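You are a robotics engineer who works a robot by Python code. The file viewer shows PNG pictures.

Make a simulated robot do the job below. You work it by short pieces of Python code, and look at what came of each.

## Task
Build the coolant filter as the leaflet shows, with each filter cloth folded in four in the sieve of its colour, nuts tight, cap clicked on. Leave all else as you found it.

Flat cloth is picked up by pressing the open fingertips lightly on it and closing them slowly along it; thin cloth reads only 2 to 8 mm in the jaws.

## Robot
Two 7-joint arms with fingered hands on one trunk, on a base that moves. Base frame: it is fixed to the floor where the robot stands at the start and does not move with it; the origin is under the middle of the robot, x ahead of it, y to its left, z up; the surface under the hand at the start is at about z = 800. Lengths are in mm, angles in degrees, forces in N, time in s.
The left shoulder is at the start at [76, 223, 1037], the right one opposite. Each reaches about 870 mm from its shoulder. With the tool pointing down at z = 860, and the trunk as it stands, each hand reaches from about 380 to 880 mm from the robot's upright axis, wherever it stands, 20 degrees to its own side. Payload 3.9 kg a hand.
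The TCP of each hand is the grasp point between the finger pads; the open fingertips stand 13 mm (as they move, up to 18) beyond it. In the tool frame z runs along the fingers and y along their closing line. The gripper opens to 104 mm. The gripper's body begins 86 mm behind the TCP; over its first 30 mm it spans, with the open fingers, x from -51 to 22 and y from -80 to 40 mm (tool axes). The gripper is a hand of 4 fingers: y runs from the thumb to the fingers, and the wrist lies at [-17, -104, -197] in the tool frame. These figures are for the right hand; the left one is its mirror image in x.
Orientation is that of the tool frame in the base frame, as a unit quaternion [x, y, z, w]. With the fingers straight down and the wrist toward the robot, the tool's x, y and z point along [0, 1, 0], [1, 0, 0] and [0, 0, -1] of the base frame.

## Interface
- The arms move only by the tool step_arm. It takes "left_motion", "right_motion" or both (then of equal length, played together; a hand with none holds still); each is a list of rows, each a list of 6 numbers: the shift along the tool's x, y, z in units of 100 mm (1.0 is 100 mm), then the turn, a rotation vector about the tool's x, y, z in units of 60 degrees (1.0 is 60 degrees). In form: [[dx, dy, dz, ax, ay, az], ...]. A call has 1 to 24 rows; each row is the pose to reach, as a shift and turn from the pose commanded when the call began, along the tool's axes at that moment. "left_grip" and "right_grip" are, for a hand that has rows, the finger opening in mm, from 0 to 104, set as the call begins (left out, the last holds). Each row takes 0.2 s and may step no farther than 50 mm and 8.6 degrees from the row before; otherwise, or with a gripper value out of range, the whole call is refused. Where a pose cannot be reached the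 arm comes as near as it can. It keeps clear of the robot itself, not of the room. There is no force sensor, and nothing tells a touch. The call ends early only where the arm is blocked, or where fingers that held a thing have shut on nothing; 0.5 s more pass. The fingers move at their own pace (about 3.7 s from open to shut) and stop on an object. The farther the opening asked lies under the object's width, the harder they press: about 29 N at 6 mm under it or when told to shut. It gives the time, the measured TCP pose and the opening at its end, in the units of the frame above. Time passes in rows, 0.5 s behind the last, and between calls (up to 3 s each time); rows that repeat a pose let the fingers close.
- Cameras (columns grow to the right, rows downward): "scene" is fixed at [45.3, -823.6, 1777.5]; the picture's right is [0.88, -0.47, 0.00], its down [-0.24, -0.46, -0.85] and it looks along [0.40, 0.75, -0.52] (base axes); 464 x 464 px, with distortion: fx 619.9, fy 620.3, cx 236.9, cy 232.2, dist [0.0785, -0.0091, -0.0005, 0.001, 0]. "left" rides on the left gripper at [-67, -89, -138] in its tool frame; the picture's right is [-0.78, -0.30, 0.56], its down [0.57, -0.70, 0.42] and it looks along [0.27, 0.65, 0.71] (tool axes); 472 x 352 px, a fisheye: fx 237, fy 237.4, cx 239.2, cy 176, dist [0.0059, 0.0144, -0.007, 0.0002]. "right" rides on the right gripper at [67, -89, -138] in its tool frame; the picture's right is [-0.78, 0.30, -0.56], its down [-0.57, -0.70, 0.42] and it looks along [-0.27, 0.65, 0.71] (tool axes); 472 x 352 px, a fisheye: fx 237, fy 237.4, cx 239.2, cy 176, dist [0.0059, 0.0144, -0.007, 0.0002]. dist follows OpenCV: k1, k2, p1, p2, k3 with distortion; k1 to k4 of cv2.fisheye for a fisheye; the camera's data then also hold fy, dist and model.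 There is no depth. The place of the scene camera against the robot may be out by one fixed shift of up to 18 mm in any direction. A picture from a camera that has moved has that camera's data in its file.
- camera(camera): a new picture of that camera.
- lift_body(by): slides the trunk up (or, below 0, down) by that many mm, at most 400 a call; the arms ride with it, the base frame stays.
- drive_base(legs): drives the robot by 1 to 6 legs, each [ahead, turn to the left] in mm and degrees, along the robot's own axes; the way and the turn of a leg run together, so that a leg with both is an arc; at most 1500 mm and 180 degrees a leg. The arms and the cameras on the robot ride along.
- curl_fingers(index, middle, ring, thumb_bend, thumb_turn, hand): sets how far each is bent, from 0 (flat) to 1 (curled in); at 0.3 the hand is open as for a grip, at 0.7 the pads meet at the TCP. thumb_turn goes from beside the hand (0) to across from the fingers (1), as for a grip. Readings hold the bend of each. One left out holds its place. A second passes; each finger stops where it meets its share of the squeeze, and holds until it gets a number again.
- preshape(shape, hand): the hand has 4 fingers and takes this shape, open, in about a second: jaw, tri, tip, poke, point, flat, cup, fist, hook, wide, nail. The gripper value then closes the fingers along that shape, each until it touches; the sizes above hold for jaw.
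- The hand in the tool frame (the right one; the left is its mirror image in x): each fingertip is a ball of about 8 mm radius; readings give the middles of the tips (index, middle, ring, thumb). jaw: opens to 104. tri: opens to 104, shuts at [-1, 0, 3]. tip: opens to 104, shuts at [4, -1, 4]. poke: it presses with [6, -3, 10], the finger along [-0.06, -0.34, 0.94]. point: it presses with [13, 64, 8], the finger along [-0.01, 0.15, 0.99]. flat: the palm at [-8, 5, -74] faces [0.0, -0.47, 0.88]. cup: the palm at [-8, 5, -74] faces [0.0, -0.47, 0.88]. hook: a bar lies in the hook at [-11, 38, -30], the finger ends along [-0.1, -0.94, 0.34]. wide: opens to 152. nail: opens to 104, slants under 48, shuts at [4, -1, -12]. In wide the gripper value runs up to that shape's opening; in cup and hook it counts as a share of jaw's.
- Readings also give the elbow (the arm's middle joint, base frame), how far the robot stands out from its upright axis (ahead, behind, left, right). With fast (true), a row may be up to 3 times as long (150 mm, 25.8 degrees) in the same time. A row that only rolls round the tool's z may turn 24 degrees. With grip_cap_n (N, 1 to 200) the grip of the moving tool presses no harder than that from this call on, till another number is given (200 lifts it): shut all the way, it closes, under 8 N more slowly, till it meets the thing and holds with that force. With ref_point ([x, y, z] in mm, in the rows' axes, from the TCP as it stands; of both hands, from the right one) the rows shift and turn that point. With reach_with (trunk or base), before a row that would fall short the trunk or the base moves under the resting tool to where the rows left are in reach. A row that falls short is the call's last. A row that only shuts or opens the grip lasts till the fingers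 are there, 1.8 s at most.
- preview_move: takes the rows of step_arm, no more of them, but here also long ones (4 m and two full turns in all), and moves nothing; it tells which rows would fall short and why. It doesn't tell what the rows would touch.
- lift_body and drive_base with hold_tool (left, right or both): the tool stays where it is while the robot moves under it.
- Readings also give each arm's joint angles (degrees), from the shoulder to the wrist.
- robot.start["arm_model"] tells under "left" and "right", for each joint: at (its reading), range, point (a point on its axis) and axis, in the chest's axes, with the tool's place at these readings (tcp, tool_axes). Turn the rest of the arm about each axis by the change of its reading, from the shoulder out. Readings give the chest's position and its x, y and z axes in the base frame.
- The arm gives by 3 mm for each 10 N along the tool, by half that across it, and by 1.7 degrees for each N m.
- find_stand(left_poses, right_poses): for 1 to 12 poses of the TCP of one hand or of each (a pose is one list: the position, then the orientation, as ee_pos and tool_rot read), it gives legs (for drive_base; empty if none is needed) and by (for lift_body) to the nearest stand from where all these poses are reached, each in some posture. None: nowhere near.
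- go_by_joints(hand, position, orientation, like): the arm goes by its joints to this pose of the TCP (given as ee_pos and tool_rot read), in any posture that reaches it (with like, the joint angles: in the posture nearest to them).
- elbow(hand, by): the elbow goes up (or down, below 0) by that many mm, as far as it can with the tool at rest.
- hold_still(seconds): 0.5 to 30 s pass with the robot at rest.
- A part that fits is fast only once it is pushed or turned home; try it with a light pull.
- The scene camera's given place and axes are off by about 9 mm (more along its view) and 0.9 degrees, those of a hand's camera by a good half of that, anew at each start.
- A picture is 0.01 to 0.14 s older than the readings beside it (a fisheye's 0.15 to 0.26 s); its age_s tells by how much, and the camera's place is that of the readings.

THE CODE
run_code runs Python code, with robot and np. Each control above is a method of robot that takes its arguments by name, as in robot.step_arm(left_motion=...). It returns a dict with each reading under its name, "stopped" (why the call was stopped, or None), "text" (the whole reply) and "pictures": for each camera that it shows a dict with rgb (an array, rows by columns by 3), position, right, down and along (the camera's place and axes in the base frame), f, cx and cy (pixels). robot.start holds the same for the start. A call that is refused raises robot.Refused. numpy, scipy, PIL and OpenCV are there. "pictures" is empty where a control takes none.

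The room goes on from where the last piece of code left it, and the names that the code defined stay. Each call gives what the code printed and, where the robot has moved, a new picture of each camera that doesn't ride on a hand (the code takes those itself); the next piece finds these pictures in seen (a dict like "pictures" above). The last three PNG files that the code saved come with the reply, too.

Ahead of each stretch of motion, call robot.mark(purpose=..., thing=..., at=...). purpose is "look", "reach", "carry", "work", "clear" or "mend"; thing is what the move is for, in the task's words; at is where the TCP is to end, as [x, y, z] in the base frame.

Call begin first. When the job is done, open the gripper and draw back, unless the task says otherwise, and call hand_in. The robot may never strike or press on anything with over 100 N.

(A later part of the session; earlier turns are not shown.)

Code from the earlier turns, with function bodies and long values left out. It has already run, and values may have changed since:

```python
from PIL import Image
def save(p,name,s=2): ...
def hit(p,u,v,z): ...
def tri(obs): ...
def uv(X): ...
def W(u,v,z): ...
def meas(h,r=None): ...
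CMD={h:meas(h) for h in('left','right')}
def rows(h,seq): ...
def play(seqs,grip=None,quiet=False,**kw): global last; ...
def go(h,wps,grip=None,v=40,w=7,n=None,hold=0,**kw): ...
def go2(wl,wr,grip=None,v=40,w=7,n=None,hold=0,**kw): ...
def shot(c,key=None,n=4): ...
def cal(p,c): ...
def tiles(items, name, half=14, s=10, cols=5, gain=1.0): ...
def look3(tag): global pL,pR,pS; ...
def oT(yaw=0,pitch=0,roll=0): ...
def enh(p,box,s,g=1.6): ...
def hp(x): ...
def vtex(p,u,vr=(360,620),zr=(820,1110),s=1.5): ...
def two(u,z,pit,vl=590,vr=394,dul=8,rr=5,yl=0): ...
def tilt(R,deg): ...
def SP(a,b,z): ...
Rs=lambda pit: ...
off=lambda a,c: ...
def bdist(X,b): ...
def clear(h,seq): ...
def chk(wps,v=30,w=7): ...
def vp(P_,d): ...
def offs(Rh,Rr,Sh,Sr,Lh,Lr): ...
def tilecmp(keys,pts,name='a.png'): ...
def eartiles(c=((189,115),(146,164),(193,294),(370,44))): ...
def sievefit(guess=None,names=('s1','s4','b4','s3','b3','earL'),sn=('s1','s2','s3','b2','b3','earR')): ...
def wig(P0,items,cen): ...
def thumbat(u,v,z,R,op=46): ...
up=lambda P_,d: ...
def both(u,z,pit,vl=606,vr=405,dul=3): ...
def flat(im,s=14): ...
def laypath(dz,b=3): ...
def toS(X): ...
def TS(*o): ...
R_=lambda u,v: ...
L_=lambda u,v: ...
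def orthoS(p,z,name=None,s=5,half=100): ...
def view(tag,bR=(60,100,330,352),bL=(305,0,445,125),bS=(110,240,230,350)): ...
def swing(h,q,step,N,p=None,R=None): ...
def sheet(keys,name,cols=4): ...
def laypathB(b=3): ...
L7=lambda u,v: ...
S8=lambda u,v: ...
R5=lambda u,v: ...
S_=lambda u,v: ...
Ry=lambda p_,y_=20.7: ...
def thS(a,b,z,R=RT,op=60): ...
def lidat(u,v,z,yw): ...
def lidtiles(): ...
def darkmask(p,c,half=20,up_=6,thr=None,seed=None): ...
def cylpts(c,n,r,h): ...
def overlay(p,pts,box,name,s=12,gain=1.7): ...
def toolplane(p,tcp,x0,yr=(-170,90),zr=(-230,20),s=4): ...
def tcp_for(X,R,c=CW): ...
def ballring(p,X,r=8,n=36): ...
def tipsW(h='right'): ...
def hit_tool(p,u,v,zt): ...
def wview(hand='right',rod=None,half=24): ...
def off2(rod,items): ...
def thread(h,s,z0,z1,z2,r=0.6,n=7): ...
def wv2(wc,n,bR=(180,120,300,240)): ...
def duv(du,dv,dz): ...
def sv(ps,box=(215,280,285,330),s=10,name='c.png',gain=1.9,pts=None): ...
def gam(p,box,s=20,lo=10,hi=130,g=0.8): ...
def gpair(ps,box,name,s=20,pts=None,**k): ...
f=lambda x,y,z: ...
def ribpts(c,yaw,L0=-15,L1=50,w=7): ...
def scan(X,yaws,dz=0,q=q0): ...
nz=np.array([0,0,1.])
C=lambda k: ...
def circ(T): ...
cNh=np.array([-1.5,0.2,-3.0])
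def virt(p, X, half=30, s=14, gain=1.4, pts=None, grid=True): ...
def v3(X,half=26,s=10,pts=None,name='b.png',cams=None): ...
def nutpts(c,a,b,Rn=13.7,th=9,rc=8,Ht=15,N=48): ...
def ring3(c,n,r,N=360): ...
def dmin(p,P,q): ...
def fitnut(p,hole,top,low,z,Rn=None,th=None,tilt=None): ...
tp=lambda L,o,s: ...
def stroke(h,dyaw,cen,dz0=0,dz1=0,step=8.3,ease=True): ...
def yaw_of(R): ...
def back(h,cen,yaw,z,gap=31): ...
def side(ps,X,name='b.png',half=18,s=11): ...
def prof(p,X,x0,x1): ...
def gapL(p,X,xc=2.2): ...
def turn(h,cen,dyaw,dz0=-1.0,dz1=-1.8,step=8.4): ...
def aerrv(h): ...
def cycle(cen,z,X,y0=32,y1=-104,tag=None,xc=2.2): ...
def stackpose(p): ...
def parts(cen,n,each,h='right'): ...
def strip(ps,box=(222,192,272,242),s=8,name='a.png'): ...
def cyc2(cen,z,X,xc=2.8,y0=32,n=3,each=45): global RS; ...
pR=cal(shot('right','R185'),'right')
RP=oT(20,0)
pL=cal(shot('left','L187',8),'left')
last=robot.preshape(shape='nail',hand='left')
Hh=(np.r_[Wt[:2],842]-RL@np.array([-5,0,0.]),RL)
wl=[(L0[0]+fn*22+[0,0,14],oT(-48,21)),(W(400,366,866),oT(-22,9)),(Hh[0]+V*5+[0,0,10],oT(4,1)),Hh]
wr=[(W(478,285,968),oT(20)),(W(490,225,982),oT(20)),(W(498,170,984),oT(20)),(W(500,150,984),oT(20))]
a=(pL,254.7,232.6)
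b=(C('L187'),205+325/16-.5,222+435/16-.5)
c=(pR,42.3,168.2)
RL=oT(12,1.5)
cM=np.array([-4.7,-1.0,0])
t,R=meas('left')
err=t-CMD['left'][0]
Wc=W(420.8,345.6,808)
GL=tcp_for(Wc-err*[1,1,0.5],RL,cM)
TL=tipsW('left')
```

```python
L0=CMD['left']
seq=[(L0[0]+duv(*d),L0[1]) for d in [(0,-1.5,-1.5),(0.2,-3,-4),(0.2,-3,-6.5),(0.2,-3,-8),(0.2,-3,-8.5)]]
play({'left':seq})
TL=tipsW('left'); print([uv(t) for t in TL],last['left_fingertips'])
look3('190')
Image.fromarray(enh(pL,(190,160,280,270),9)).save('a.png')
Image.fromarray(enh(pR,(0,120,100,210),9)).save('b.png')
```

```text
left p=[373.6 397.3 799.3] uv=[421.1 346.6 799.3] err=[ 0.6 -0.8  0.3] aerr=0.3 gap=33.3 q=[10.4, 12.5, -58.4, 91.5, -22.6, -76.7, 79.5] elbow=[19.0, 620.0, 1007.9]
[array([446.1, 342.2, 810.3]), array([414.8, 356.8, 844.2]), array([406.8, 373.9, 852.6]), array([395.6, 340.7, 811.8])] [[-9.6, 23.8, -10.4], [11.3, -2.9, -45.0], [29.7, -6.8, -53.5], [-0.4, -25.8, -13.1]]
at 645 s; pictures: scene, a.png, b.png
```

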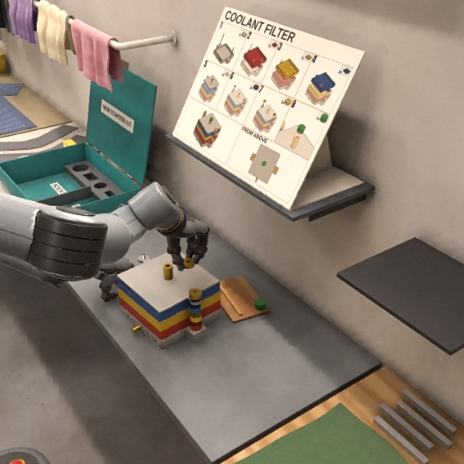

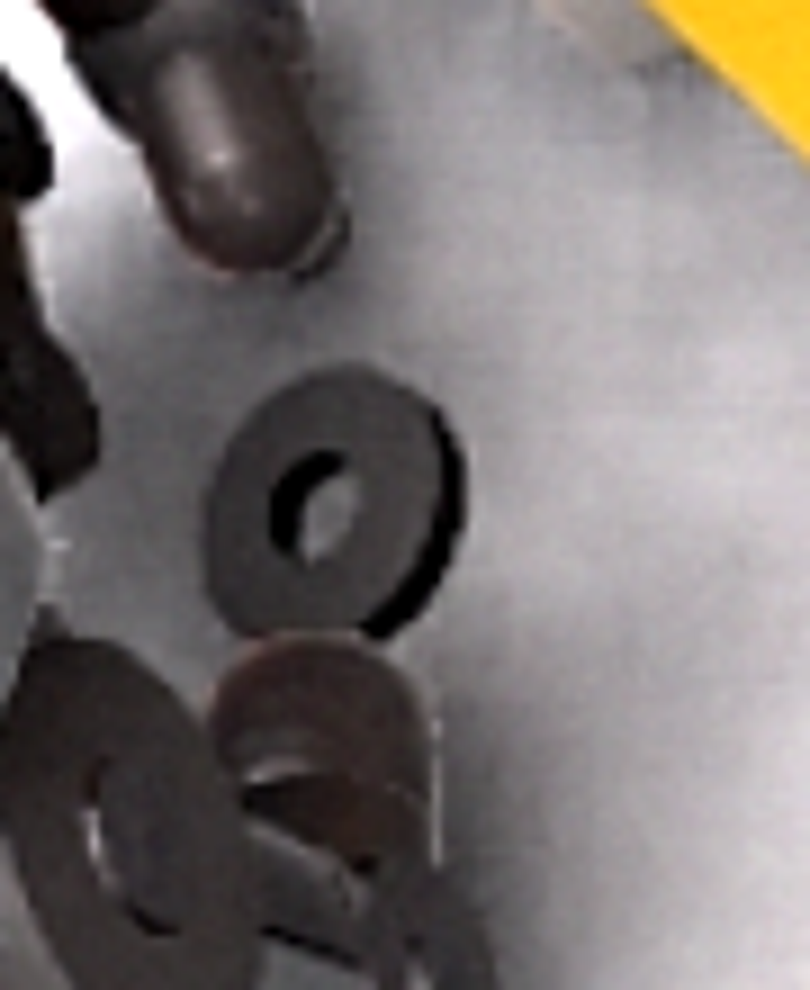

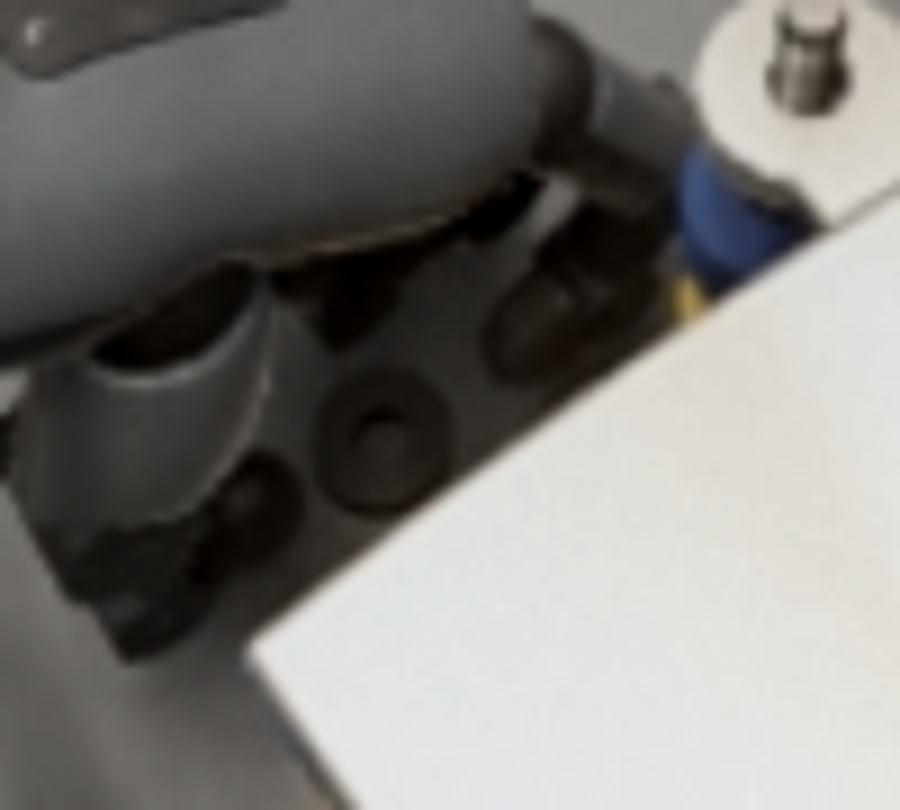

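```python
L0=CMD['left']
play({'left':[(L0[0]+duv(*d),L0[1]) for d in [(-0.3,0,-1.5),(-0.6,0.2,-3)]]})
TL=tipsW('left'); print([uv(t) for t in TL],last['left_fingertips'])
```

```text
left p=[373.2 397.7 797.6] uv=[420.7 347.1 797.6] err=[ 0.8 -0.5  1.6] aerr=0.2 gap=33.7 q=[10.4, 12.5, -58.5, 91.2, -22.8, -76.4, 79.7] elbow=[19.0, 620.0, 1007.9]
[array([445.7, 342.7, 808.6]), array([414.3, 357.2, 842.5]), array([406.3, 374.4, 850.9]), array([395.2, 341.1, 810. ])] [[-9.6, 23.8, -10.4], [11.3, -2.9, -45.0], [29.7, -6.8, -53.5], [-0.4, -25.8, -13.1]]
at 645 s; pictures: scene
```

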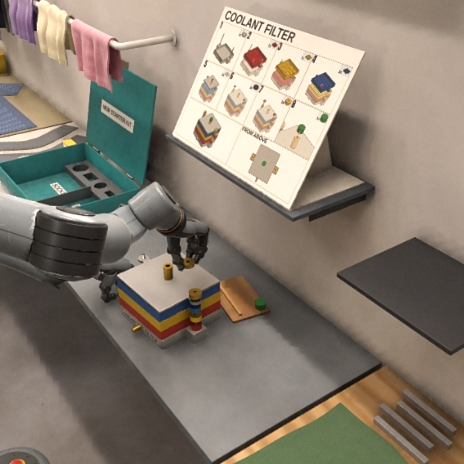

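```python
play({'left':[CMD['left']]*8},{'left':0},grip_cap_n=5)
TL=tipsW('left'); print([uv(t) for t in TL],last['left_fingertips'])
look3('191')
Image.fromarray(enh(pL,(190,160,280,270),9)).save('a.png')
Image.fromarray(enh(pR,(0,120,100,210),9)).save('b.png')
```

```text
left p=[373.1 397.7 798.1] uv=[420.6 347.1 798.1] err=[ 0.7 -0.5  2.1] aerr=0.2 gap=15.6 q=[10.3, 12.5, -58.5, 91.3, -22.8, -76.5, 79.7] elbow=[19.0, 620.0, 1007.9]
[array([434.7, 341.6, 809.3]), array([415.7, 356. , 853.8]), array([407.5, 375.3, 860.3]), array([401.9, 343.2, 810.8])] [[-8.3, 12.9, -10.9], [9.8, -1.4, -55.8], [30.3, -5.1, -62.4], [0.2, -18.7, -13.2]]
at 648 s; pictures: scene, a.png, b.png
```

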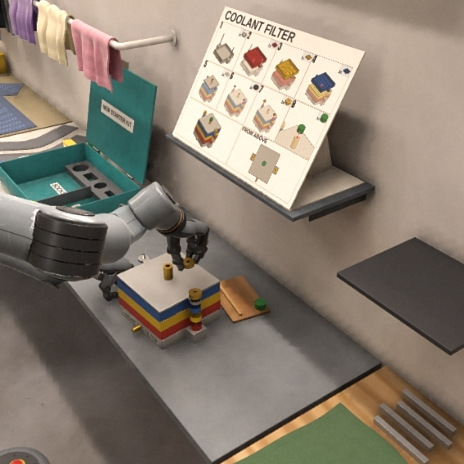

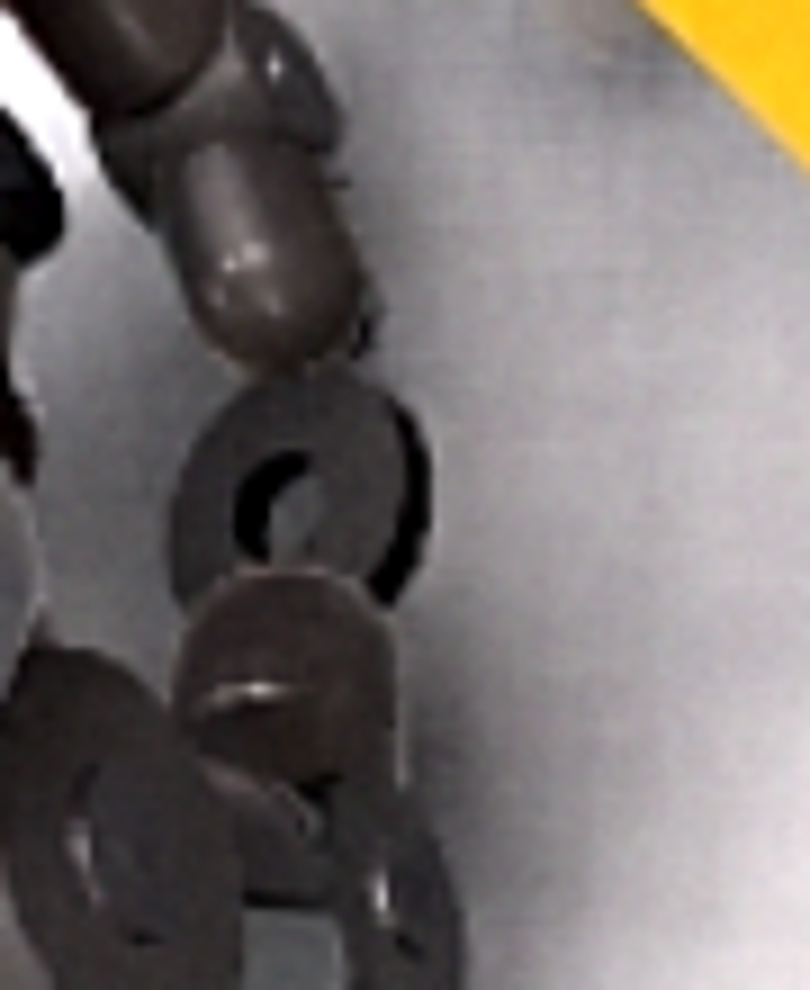

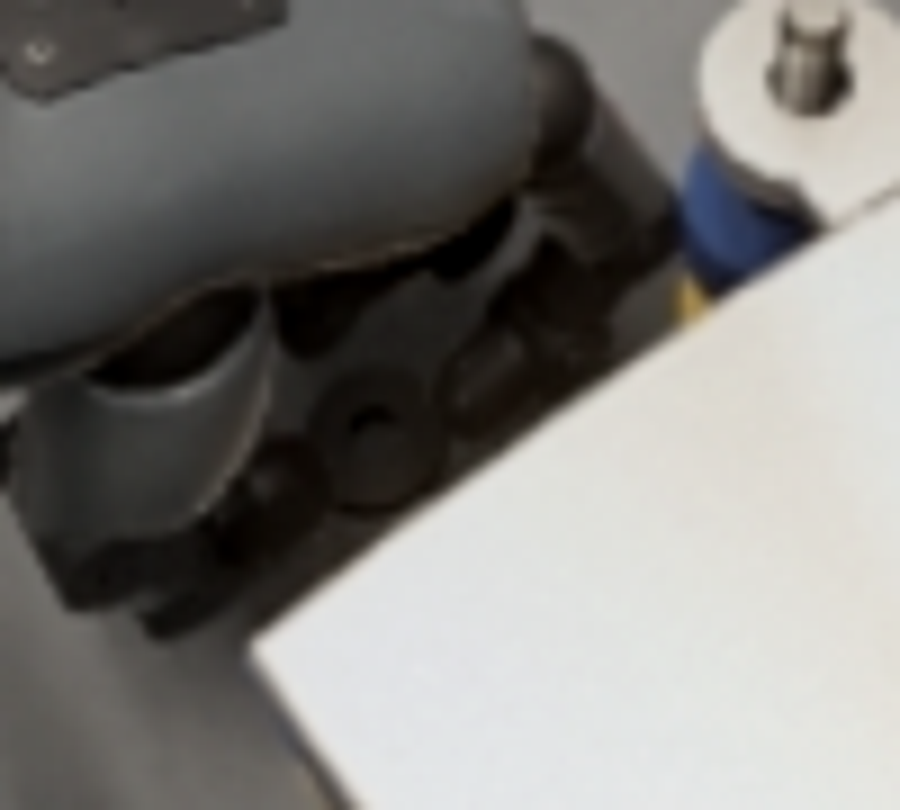

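```python
L0=CMD['left']
robot.mark(purpose='mend',thing='black washer',at=[float(x) for x in L0[0]+[0,0,30]])
play({'left':[up(L0,d) for d in (3,8,15,23,30)]})
print(last['left_fingertips'])
look3('192')
Image.fromarray(enh(pL,(190,160,290,270),8)).save('a.png')
Image.fromarray(enh(pR,(0,110,100,200),9)).save('b.png')
```

```text
left p=[373.1 398.1 826.3] uv=[420.7 347.5 826.3] err=[ 0.7 -0.1  0.3] aerr=0.1 gap=15.0 q=[10.2, 12.5, -57.3, 96.1, -22.1, -80.4, 76.6] elbow=[18.9, 620.9, 1007.9]
[[-8.3, 12.9, -10.9], [9.8, -1.4, -55.8], [30.3, -5.1, -62.4], [0.2, -18.7, -13.2]]
at 649 s; pictures: scene, a.png, b.png
```

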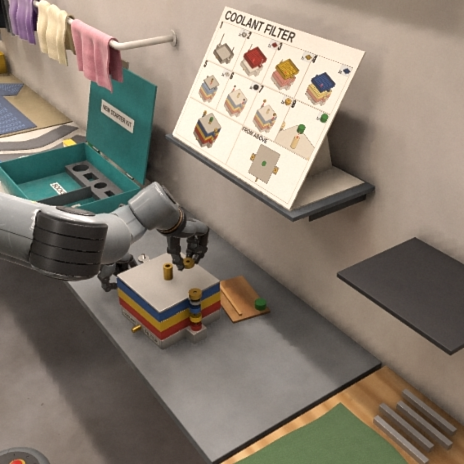

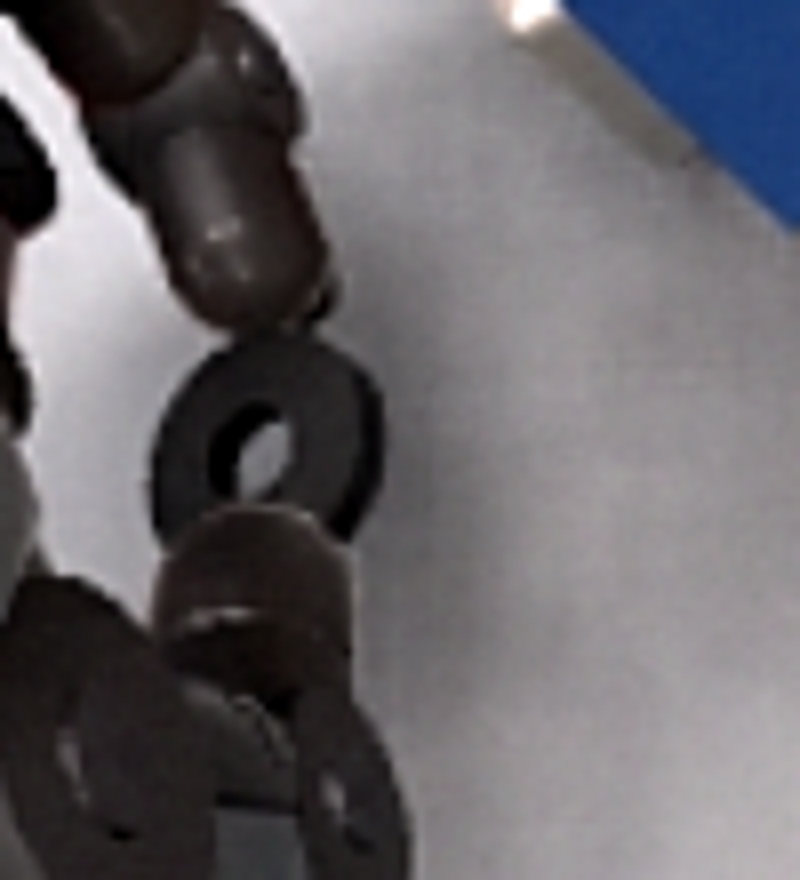

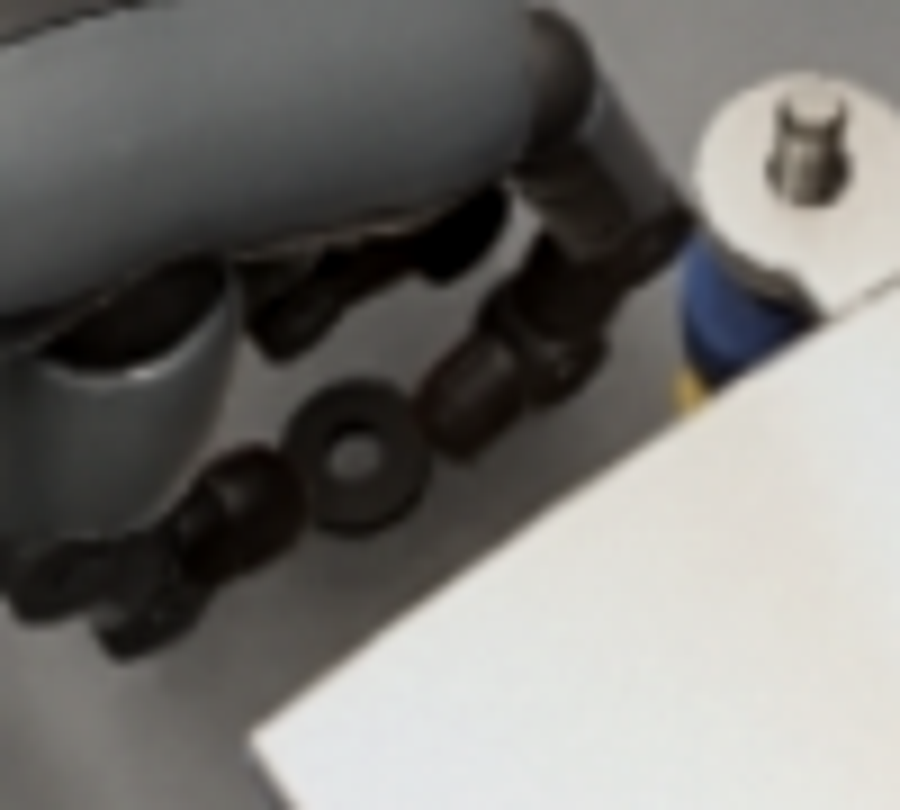

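```python
cWL=hit_tool(pL,222.3,216.8,-4.5); print(cWL)
p188=C('L188'); X,res=tri([(p188,191.3,63.5),(C('R188'),90.5,121.3)]); print('rod',uv(X),res)
rL=W(470,302.8,929)
RL=oT(-45,1.5)
HL=tcp_for(rL+[-0.5,0.3,11],RL,cWL); print(uv(HL[0]))
L0=CMD['left']
wl=[(W(420,350,880),oT(2,1.5)),(W(430,343,930),oT(-18,1.5)),(W(455,320,942),oT(-37,1.5)),HL]
chk({'left':wl},v=18,w=6)
robot.mark(purpose='mend',thing='black washer',at=[float(x) for x in HL[0]])
go('left',wl,v=18,w=6,hold=1)
print(last['left_fingertips'])
look3('193'); pS=cal(shot('scene','S193',12),'scene')
v3(rL+[0,0,4],half=26,s=10)
```

```text
[ 1.80051491  1.44737037 -4.5       ]
rod [468.6 303.3 930. ] [0.4 0.4]
[467.3 302.8 935.5]
left close: {('knuckle', 'rodL'): 16}
12 rows; every row is in reach
left fingertips at the last pose, as now bent (base frame): [[432.0, 345.0, 947.0], [430.0, 371.0, 992.0], [439.0, 388.0, 999.0], [411.0, 372.0, 948.0]]
left p=[426.3 359.7 935.9] uv=[468.5 302.6 935.9] err=[ 1.2 -0.1  0.4] aerr=0.3 gap=16.0 q=[28.2, 24.8, -50.5, 108.6, 24.8, -67.2, 21.8] elbow=[105.9, 680.9, 1059.9]
[[-8.3, 12.9, -10.9], [9.8, -1.4, -55.8], [30.3, -5.1, -62.4], [0.2, -20.2, -12.8]]
R right= [ 0.887 -0.461] elev 52.1
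L right= [-0.011 -1.   ] elev 48.2
S right= [ 0.955 -0.297] elev 33.4
at 652 s; pictures: scene, b.png
```

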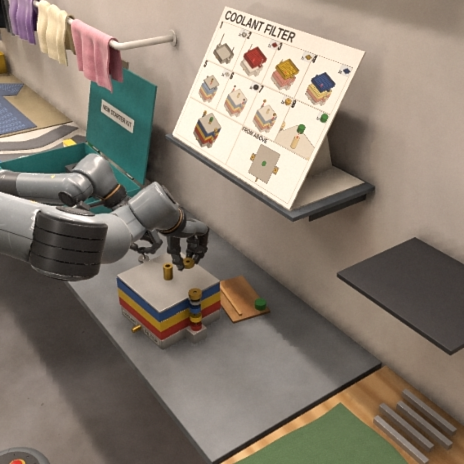

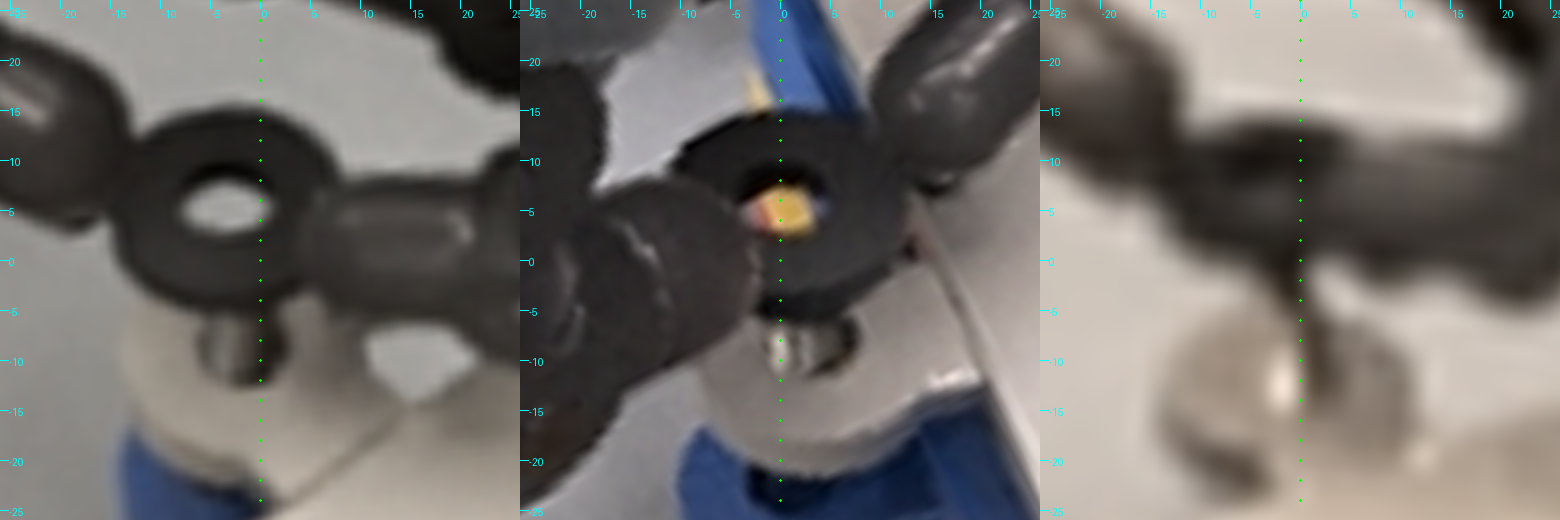

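```python
L0=CMD['left']
play({'left':[(L0[0]+d,L0[1]) for d in np.array([(0.5,-0.7,-2.5),(1.1,-1.4,-6),(1.1,-1.4,-8),(1.1,-1.4,-8.5)])]})
look3('194')
v3(rL+[0,0,0],half=20,s=14,cams=(('R',pR),('L',pL)))
```

```text
left p=[427.9 358.4 926.9] uv=[470.  301.1 926.9] err=[ 1.7  0.  -0.1] aerr=0.4 gap=16.0 q=[27.9, 24.4, -51.0, 107.2, 24.1, -65.9, 21.7] elbow=[104.9, 678.9, 1058.0]
R right= [ 0.888 -0.46 ] elev 52.7
L right= [ 0.003 -1.   ] elev 47.5
at 653 s; pictures: scene, b.png
```

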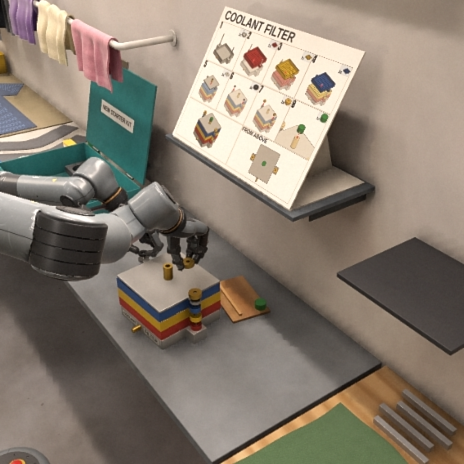

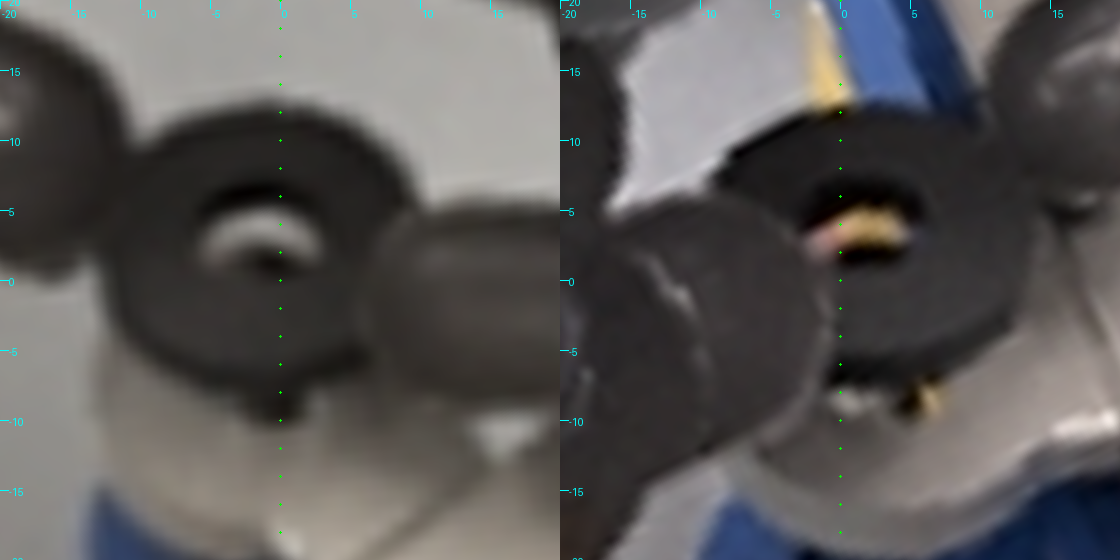

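```python
L0=CMD['left']
items=[(0,-0.1,-1.8,0),(0.1,-0.3,-3.5,0),(-0.3,-0.1,-5,0),(0,0.1,-6.5,0),(0,-0.2,-8.5,0),(0,-0.2,-10.5,0),(0,-0.2,-12,0)]
play({'left':wig(L0,items,L0[0])}); print(last['left_fingertips'])
look3('195')
v3(rL+[0,0,-6],half=20,s=14,cams=(('R',pR),('L',pL)))
```

```text
left p=[427.6 358.1 915.1] uv=[469.6 300.9 915.1] err=[ 1.4 -0.1  0.1] aerr=0.4 gap=16.0 q=[27.3, 24.2, -51.6, 105.9, 23.4, -64.3, 21.5] elbow=[101.0, 678.0, 1055.9]
[[-8.3, 12.9, -10.9], [9.8, -1.4, -55.8], [30.3, -5.1, -62.4], [0.2, -20.2, -12.8]]
R right= [ 0.888 -0.46 ] elev 53.5
L right= [ 0.004 -1.   ] elev 46.2
at 655 s; pictures: scene, b.png
```

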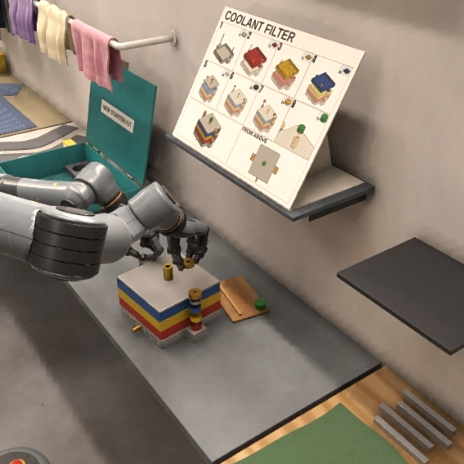

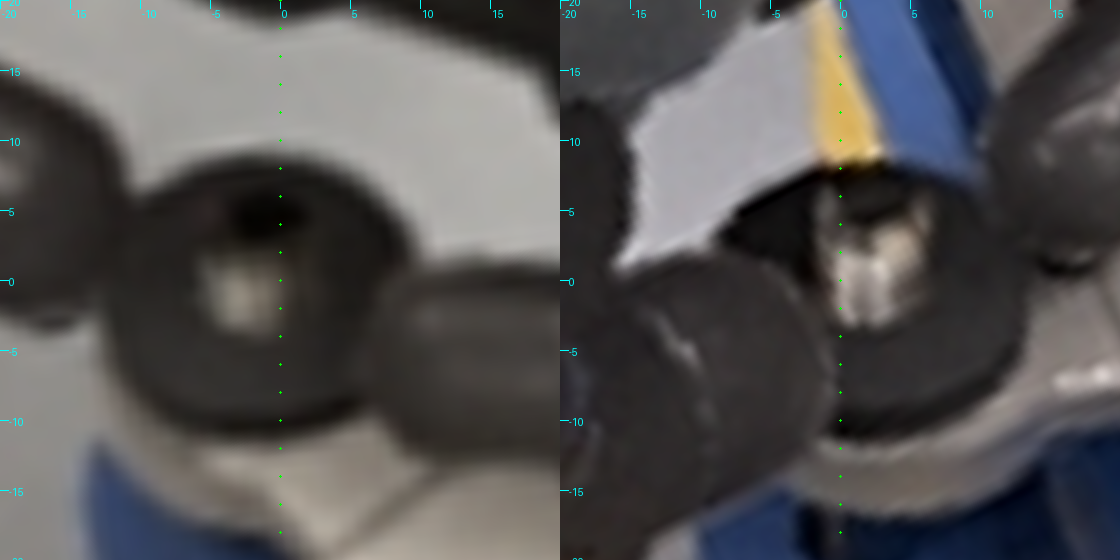

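```python
L0=CMD['left']; P0=CMD['right']
robot.mark(purpose='clear',thing='black washer',at=[float(x) for x in W(445,410,852)])
play({'left':[L0]},{'left':30},quiet=True)
rL=W(468.6,303.3,929.5)
H=tcp_for(rL+[0.5,1.2,16+8],RP,cNh); print(uv(H[0]))
OL=(W(445,412,852),oT(-50,25))
wl=[up(L0,22),(W(462,345,942),oT(-46,6)),(W(452,392,915),oT(-48,16)),(W(446,410,865),oT(-50,24)),OL]
wr=[P0,(W(499,156,984),RP),(W(490,205,980),RP),(W(477,270,966),RP),H]
chk({'left':wl,'right':wr},v=24)
go2(wl,wr,v=24,hold=1)
print(last['right_fingertips'])
look3('196'); pS=cal(shot('scene','S196',12),'scene'); pL=cal(shot('left','L196',8),'left')
v3(rL+[0,0,6],half=28,s=9); save(pL,'a.png',2)
```

```text
[468.5 305.8 950.5]
left close: {}
right close: {}
11 rows; every row is in reach
left fingertips at the last pose, as now bent (base frame): [[394.0, 449.0, 873.0], [380.0, 489.0, 894.0], [388.0, 507.0, 899.0], [369.0, 483.0, 854.0]]
right fingertips at the last pose, as now bent (base frame): [[437.0, 377.0, 946.0], [446.0, 360.0, 946.0], [436.0, 334.0, 1015.0], [408.0, 353.0, 948.0]]
left p=[389.2 465.8 852.5] uv=[445.2 412.6 852.5] err=[0.2 0.6 0.5] aerr=0.2 gap=30.9 q=[3.9, 44.3, -45.7, 111.0, 31.9, -18.5, 1.0] elbow=[-27.0, 767.0, 1067.1]
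right p=[424.8 362.  949.8] uv=[467.4 305.1 949.8] err=[-1.1 -0.8 -0.7] aerr=0.5 gap=21.4 q=[60.1, 56.4, -86.5, 121.0, 26.9, -57.6, 76.5] elbow=[246.0, -26.0, 1229.9]
[[8.5, 17.4, 4.2], [-10.8, 18.1, 3.5], [-30.2, -4.1, -65.1], [-0.5, -19.9, 2.1]]
R right= [-0.168 -0.986] elev 51.9
L right= [-0.623 -0.782] elev -0.4
S right= [ 0.955 -0.296] elev 33.4
at 659 s; pictures: scene, b.png, a.png
```

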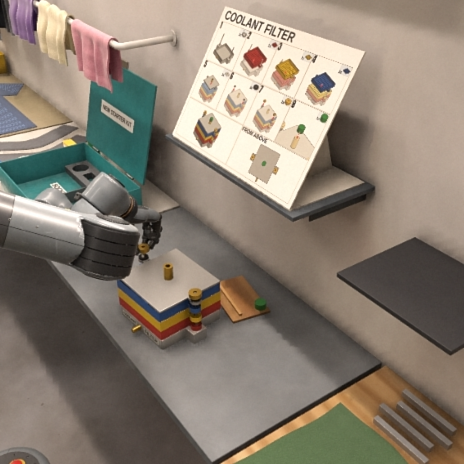

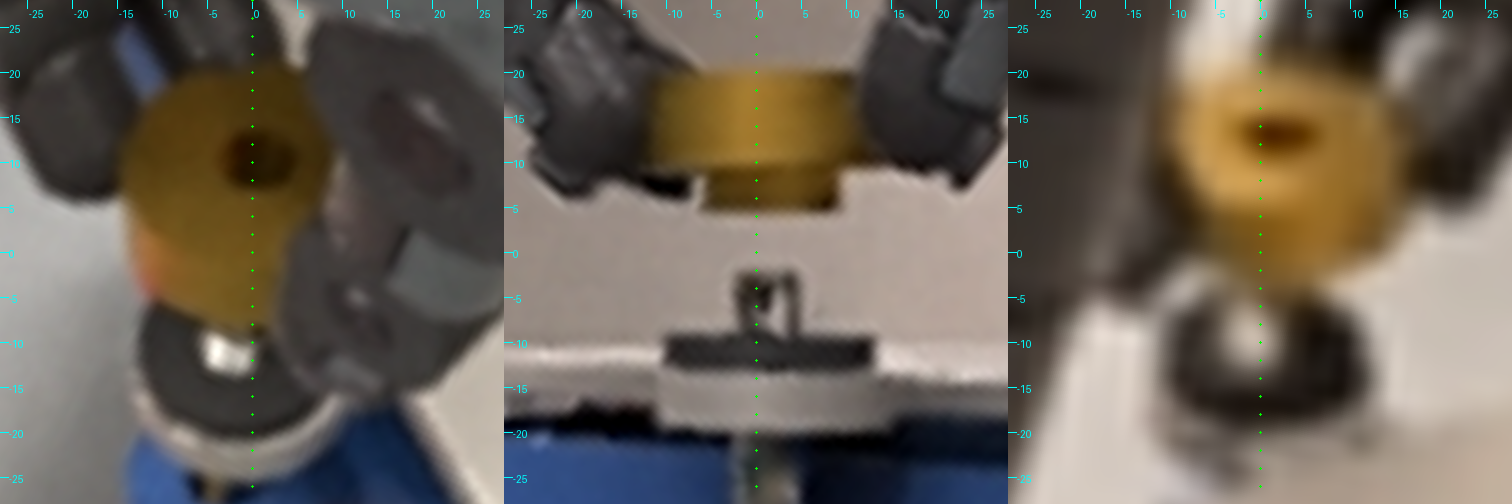

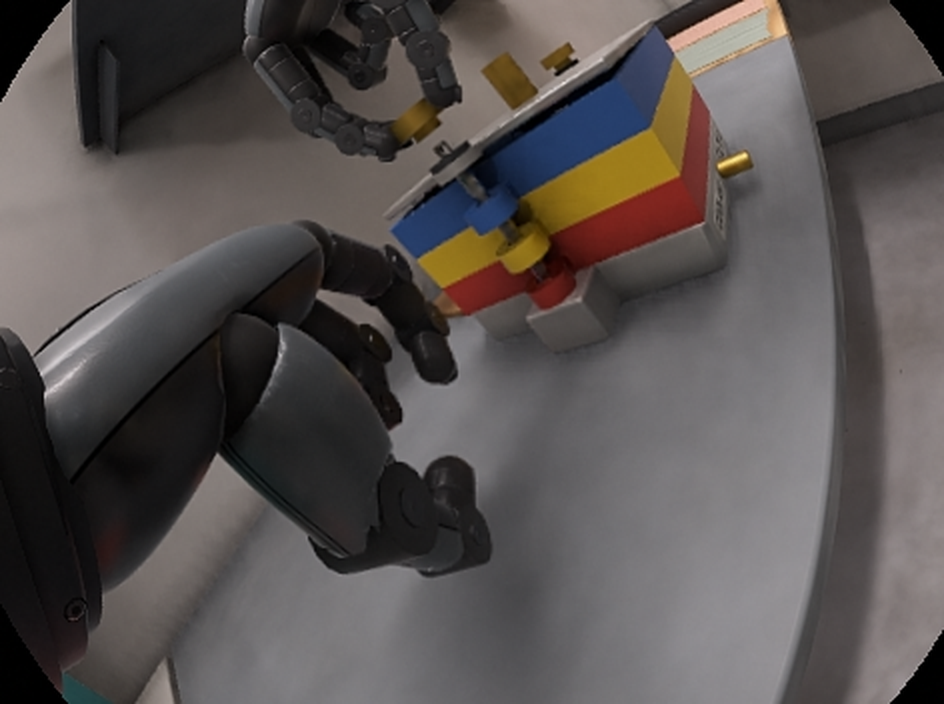

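```python
P0=CMD['right']
robot.mark(purpose='carry',thing='nut',at=[float(x) for x in P0[0]+[-1.8,2.4,-17]])
play({'right':[(P0[0]+d,P0[1]) for d in np.array([(-0.9,1.2,-1.5),(-1.7,2.4,-3.5),(-1.7,2.4,-4.2)])]})
look3('197'); pS=cal(shot('scene','S197',12),'scene'); pL=cal(shot('left','L197',8),'left')
v3(rL+[0,0,4],half=22,s=12)
```

```text
right p=[424.  363.6 945.5] uv=[466.8 306.8 945.5] err=[-0.2 -1.6 -0.8] aerr=0.3 gap=21.4 q=[59.7, 55.9, -86.7, 120.6, 26.1, -57.5, 76.8] elbow=[246.1, -24.9, 1226.9]
R right= [-0.176 -0.984] elev 51.2
L right= [-0.622 -0.783] elev 0.1
S right= [ 0.955 -0.296] elev 33.4
at 660 s; pictures: scene, b.png
```

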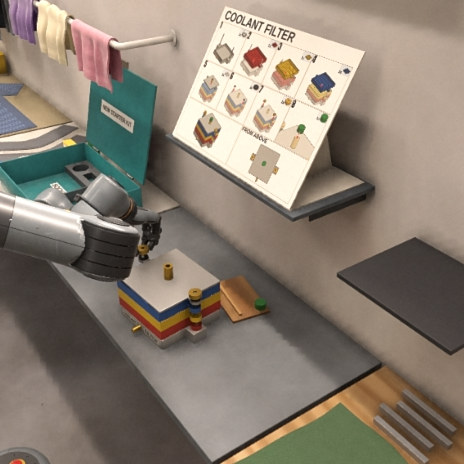

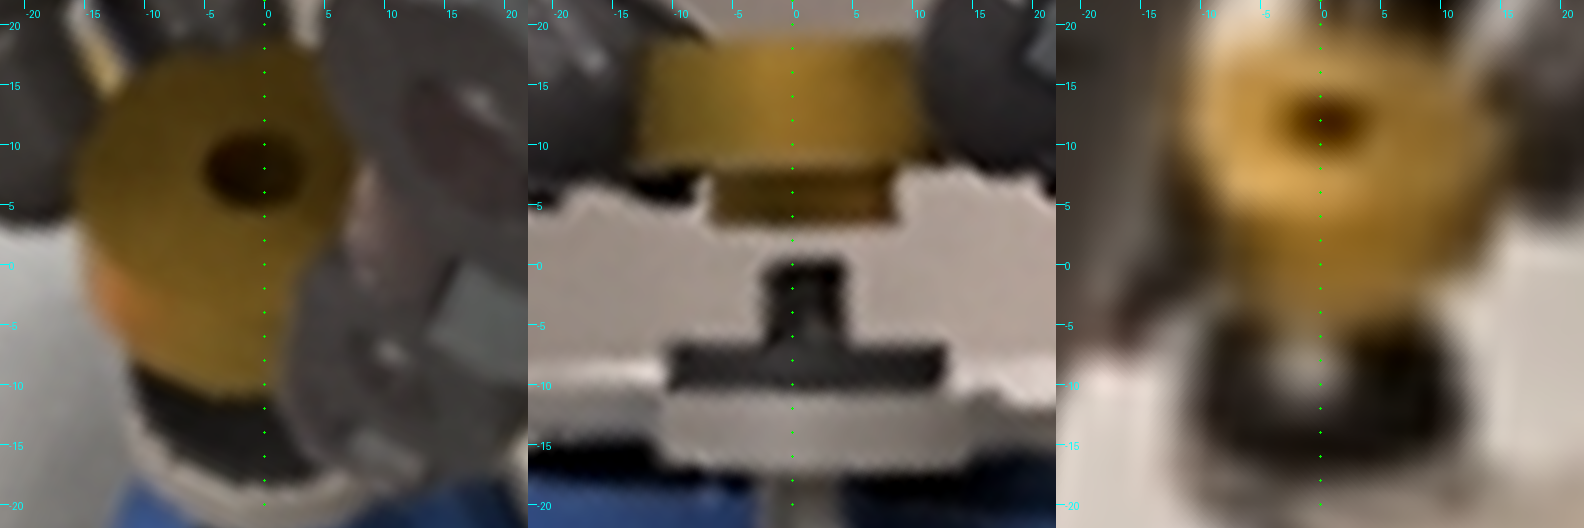

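```python
P0=CMD['right']
items=[(-0.8,0.7,-0.8,0),(-1.2,1.0,-2,0),(-1.0,1.2,-3.2,0),(-1.4,1.0,-4.3,0),(-1.2,0.8,-5.5,0),(-1.2,1.0,-7,0),(-1.2,1.0,-8.5,0)]
play({'right':wig(P0,items,P0[0])}); print(last['right_fingertips'])
look3('198'); pL=cal(shot('left','L198',8),'left')
v3(rL+[0,0,0],half=22,s=12)
```

```text
right p=[422.4 364.6 937.6] uv=[465.3 308.  937.6] err=[-0.6 -1.6 -0.2] aerr=0.3 gap=21.8 q=[58.8, 55.1, -87.0, 119.8, 24.9, -57.3, 77.2] elbow=[245.9, -23.1, 1221.8]
[[8.5, 17.4, 4.2], [-10.8, 18.1, 3.5], [-30.2, -4.1, -65.1], [1.4, -20.4, 1.6]]
R right= [-0.183 -0.983] elev 50.1
L right= [-0.622 -0.783] elev 1.1
S right= [ 0.955 -0.296] elev 33.5
at 662 s; pictures: scene, b.png
```

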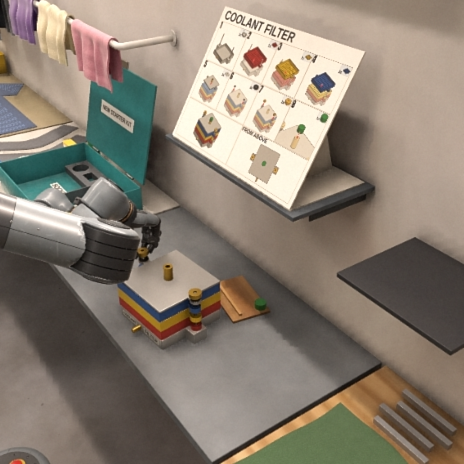

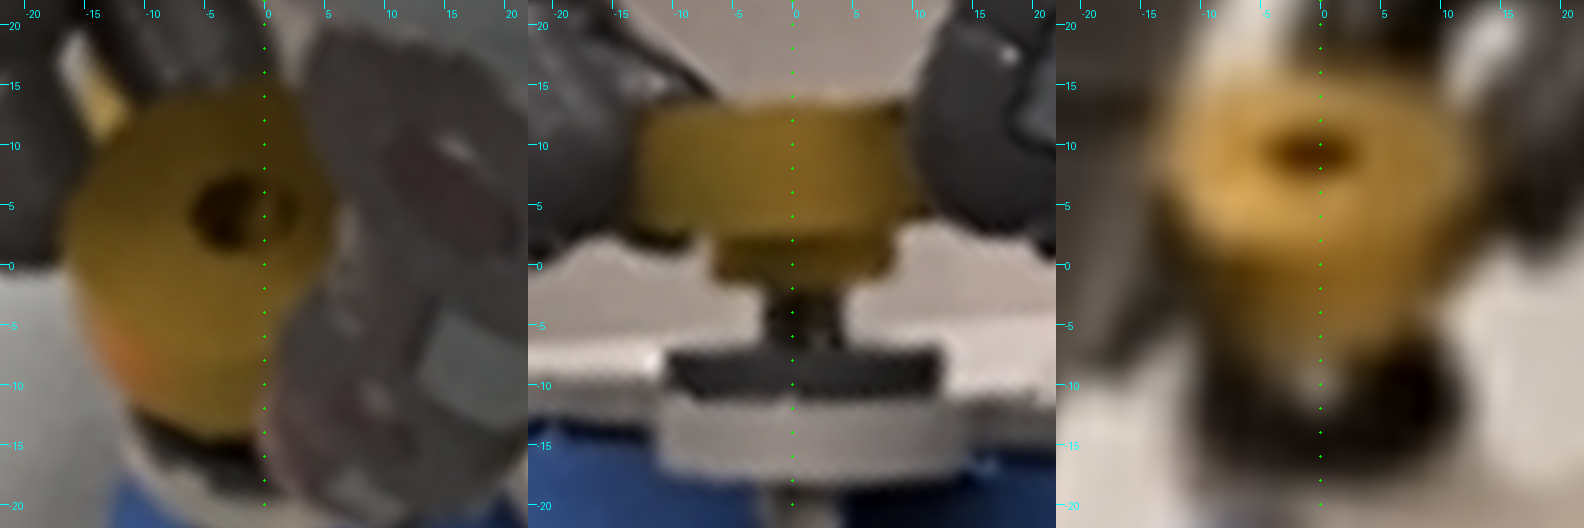

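```python
P0=CMD['right']
play({'right':[up(P0,d) for d in (-1.3,-2.6,-3.6,-4.0)]})
def gap2(p,X,xc=1.0):
    # nut's top edge and washer's top edge in the side view
    y,a=prof(p,X,xc-4,xc+3); b=a[:,2]; hi=np.median(b[(y>15.5)&(y<18)]); lo=np.median(b[(y>4)&(y<8)]); m=(y<17)&(y>5); top=y[m][np.argmax(b[m]<(hi+lo)/2)]
    y,a=prof(p,X,xc+8.5,xc+10.5); g=a.mean(1); m=(y<-2)&(y>-11); w=y[m][np.argmax(g[m]<(g[m].max()+g[m].min())/2)]
    return float(round(top,2)),float(round(w,2)),float(round(top-w,2))
p=cal(shot('left',None,8),'left'); LS2=[p]; print(gap2(p,rL))
e=meas('right')[0]-CMD['right'][0]
if e[2]>0.8:
    cenL=CMD['right'][0]+CMD['right'][1]@np.array([-1.5,0.2,0]); print(uv(cenL))
    seq=stroke('right',-103,cenL,0.6,0.1)
    print(robot.preview_move(right_motion=rows('right',seq))['text'])
    robot.mark(purpose='work',thing='nut',at=[float(x) for x in seq[-1][0]])
    play({'right':seq},{'right':0},grip_cap_n=200); print(last['right_fingertips'],[l for l in last['text'].split('\n') if 'allow' in l])
    p=cal(shot('left',None,8),'left'); LS2.append(p); print(gap2(p,rL))
side(LS2,rL,s=14)
```

```text
right p=[423.1 363.9 934.6] uv=[465.9 307.2 934.6] err=[ 0.1 -2.3  0.8] aerr=0.4 gap=21.4 q=[58.5, 54.9, -87.1, 119.3, 24.4, -57.0, 77.2] elbow=[245.0, -23.1, 1219.9]
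(10.95, -4.35, 15.3)
[466.8 308.2 933.8]
every row is in reach
right fingertips at the last pose, as now bent (base frame): [[437.0, 350.0, 929.0], [419.0, 345.0, 929.0], [395.0, 361.0, 998.0], [421.0, 384.0, 931.0]]
right p=[426.2 363.2 934.6] uv=[468.9 306.1 934.6] err=[ 0.9 -2.3  0.7] aerr=0.4 gap=18.4 q=[66.3, 24.0, -81.3, 92.8, 58.4, -115.4, 163.3] elbow=[288.0, 128.9, 1192.9]
[[8.5, 17.4, 4.2], [-10.8, 18.1, 3.5], [-30.2, -4.1, -65.1], [0.8, -17.7, 1.6]] ["right joints allow a turn about the tool's z of: [10.0, -360.0]"]
(9.65, -4.65, 14.3)
at 667 s; pictures: scene, b.png
```

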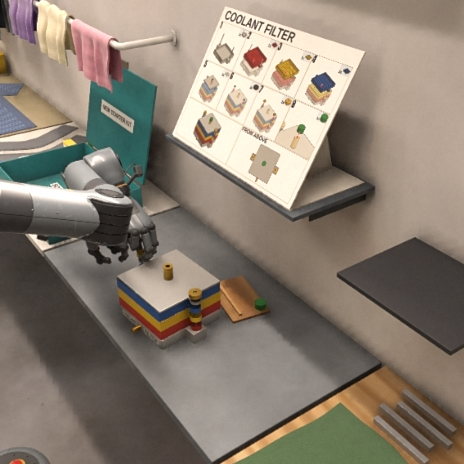

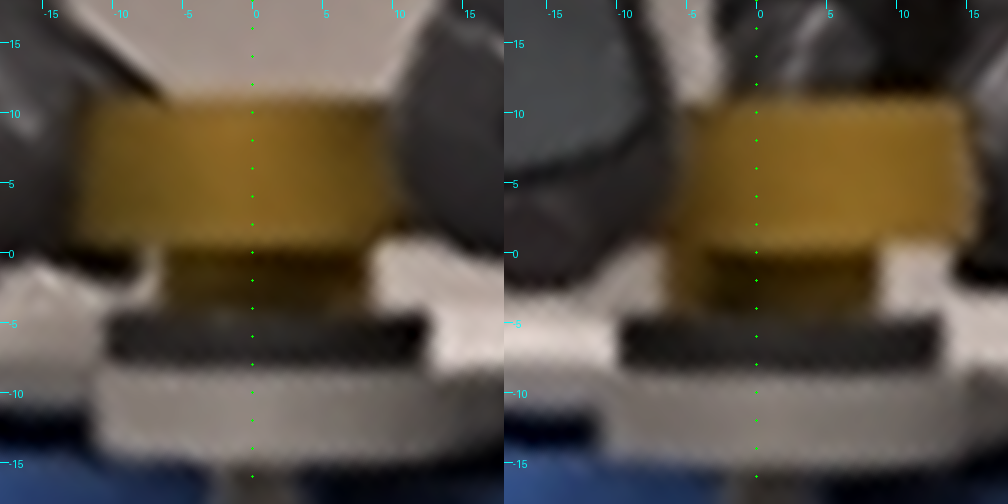

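```python
P0=CMD['right']
play({'right':[up(P0,1.5),up(P0,3.0),up(P0,3.0)]})
p=cal(shot('left',None,8),'left'); LS2.append(p); print(gap2(p,rL))
side(LS2[-2:],rL,s=14)
```

```text
right p=[426.3 363.2 935. ] uv=[469.  306.1 935. ] err=[ 1.  -2.3 -1.9] aerr=0.5 gap=18.4 q=[66.3, 24.1, -81.1, 92.9, 58.7, -115.5, 163.3] elbow=[288.0, 128.9, 1192.9]
(9.35, -5.35, 14.7)
at 669 s; pictures: scene, b.png
```

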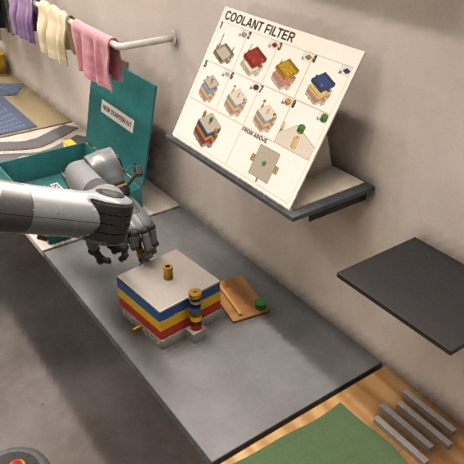

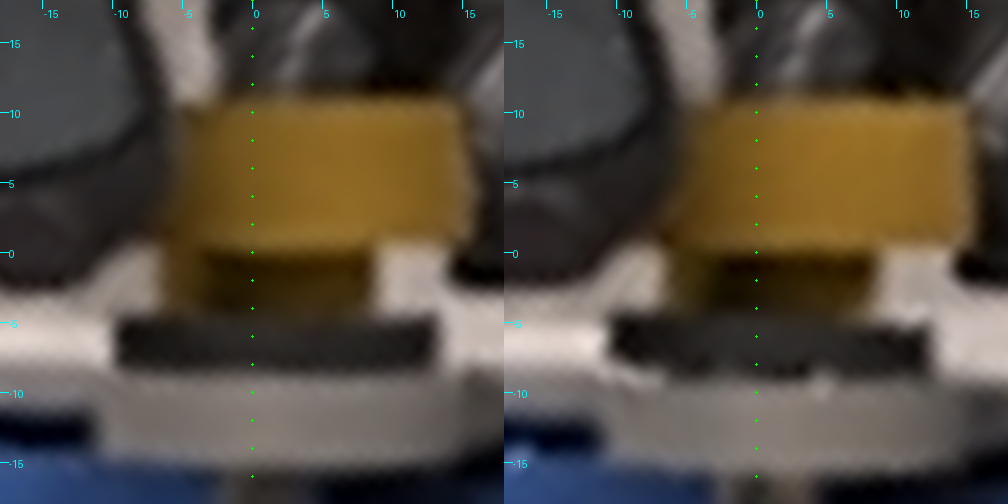

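```python
dc=np.array([0.8,-1.0,0]); cenL=cenL+dc
P0=CMD['right']; CMD_old=P0
def back2(h,cen,yaw,z,gap=31,d=np.zeros(3)):
    P0=CMD[h]; P1=(np.r_[(P0[0]+d)[:2],z],P0[1])
    play({h:[P1]},{h:gap},quiet=True)
    play({h:stroke(h,yaw-yaw_of(P0[1]),cen,step=21)},quiet=True)
def turn2(cen,y1,dz0=-0.5,dz1=-1.0):
    h='right'
    play({h:[CMD[h]]},{h:0},quiet=True)
    play({h:stroke(h,y1-yaw_of(CMD[h][1]),cen,dz0,dz1,step=8.5)},quiet=True)
    e=(meas(h)[0]-CMD[h][0]).round(1); T=np.array(last['right_fingertips']); a=aerrv(h)
    print('  end: twist',a,'err',e,'gap',last['right_finger_gap'],T[[0,1,3]].tolist(),last['stopped'])
    return not(last['stopped'] or abs(T[3,0])>2.8 or a[2]>0.45 or np.linalg.norm(e[:2])>3.5)
zL=933.0; tot=103
robot.mark(purpose='work',thing='nut',at=[float(x) for x in np.r_[cenL[:2],930]])
for k in range(3):
    back2('right',cenL,55,zL,d=dc if k==0 else np.zeros(3))
    p=cal(shot('left',None,6),'left'); LS2.append(p); print(tot,'height',gap2(p,rL),'q',last['right_joint angles'],'err',(meas('right')[0]-CMD['right'][0]).round(1))
    ok=turn2(cenL,-83); tot+=138; zL-=0.48
    if not ok: break
side(LS2[-3:],rL,s=14)
```

```text
103 height (10.65, -4.45, 15.1) q [88.9, 56.2, -120.0, 113.2, 34.2, -15.1, 60.7] err [-0.7 -0.7 -1.2]
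  end: twist [-0.55 -0.19 -0.05] err [ 1.3 -1.7 -0.7] gap 17.0 [[8.3, 15.7, 3.0], [-11.0, 19.0, 3.7], [-0.1, -17.9, 2.2]] None
241 height (10.05, -5.15, 15.2) q [89.8, 56.3, -120.9, 113.3, 32.7, -14.5, 62.4] err [-0.8 -0.9 -0.3]
  end: twist [-0.47  0.06 -0.29] err [ 1.5 -2.4 -0.3] gap 19.7 [[8.1, 15.1, 3.4], [-11.3, 18.4, 3.6], [-0.4, -19.0, 2.0]] None
379 height (9.35, -5.55, 14.9) q [90.7, 55.8, -122.1, 112.8, 31.3, -13.5, 64.5] err [-0.9 -0.2 -0.6]
  end: twist [-0.34 -0.04 -0.16] err [ 1.8 -3.1 -0.4] gap 16.3 [[7.7, 14.3, 4.2], [-11.4, 15.6, 3.8], [1.0, -19.9, 2.5]] None
at 695 s; pictures: scene, b.png
```

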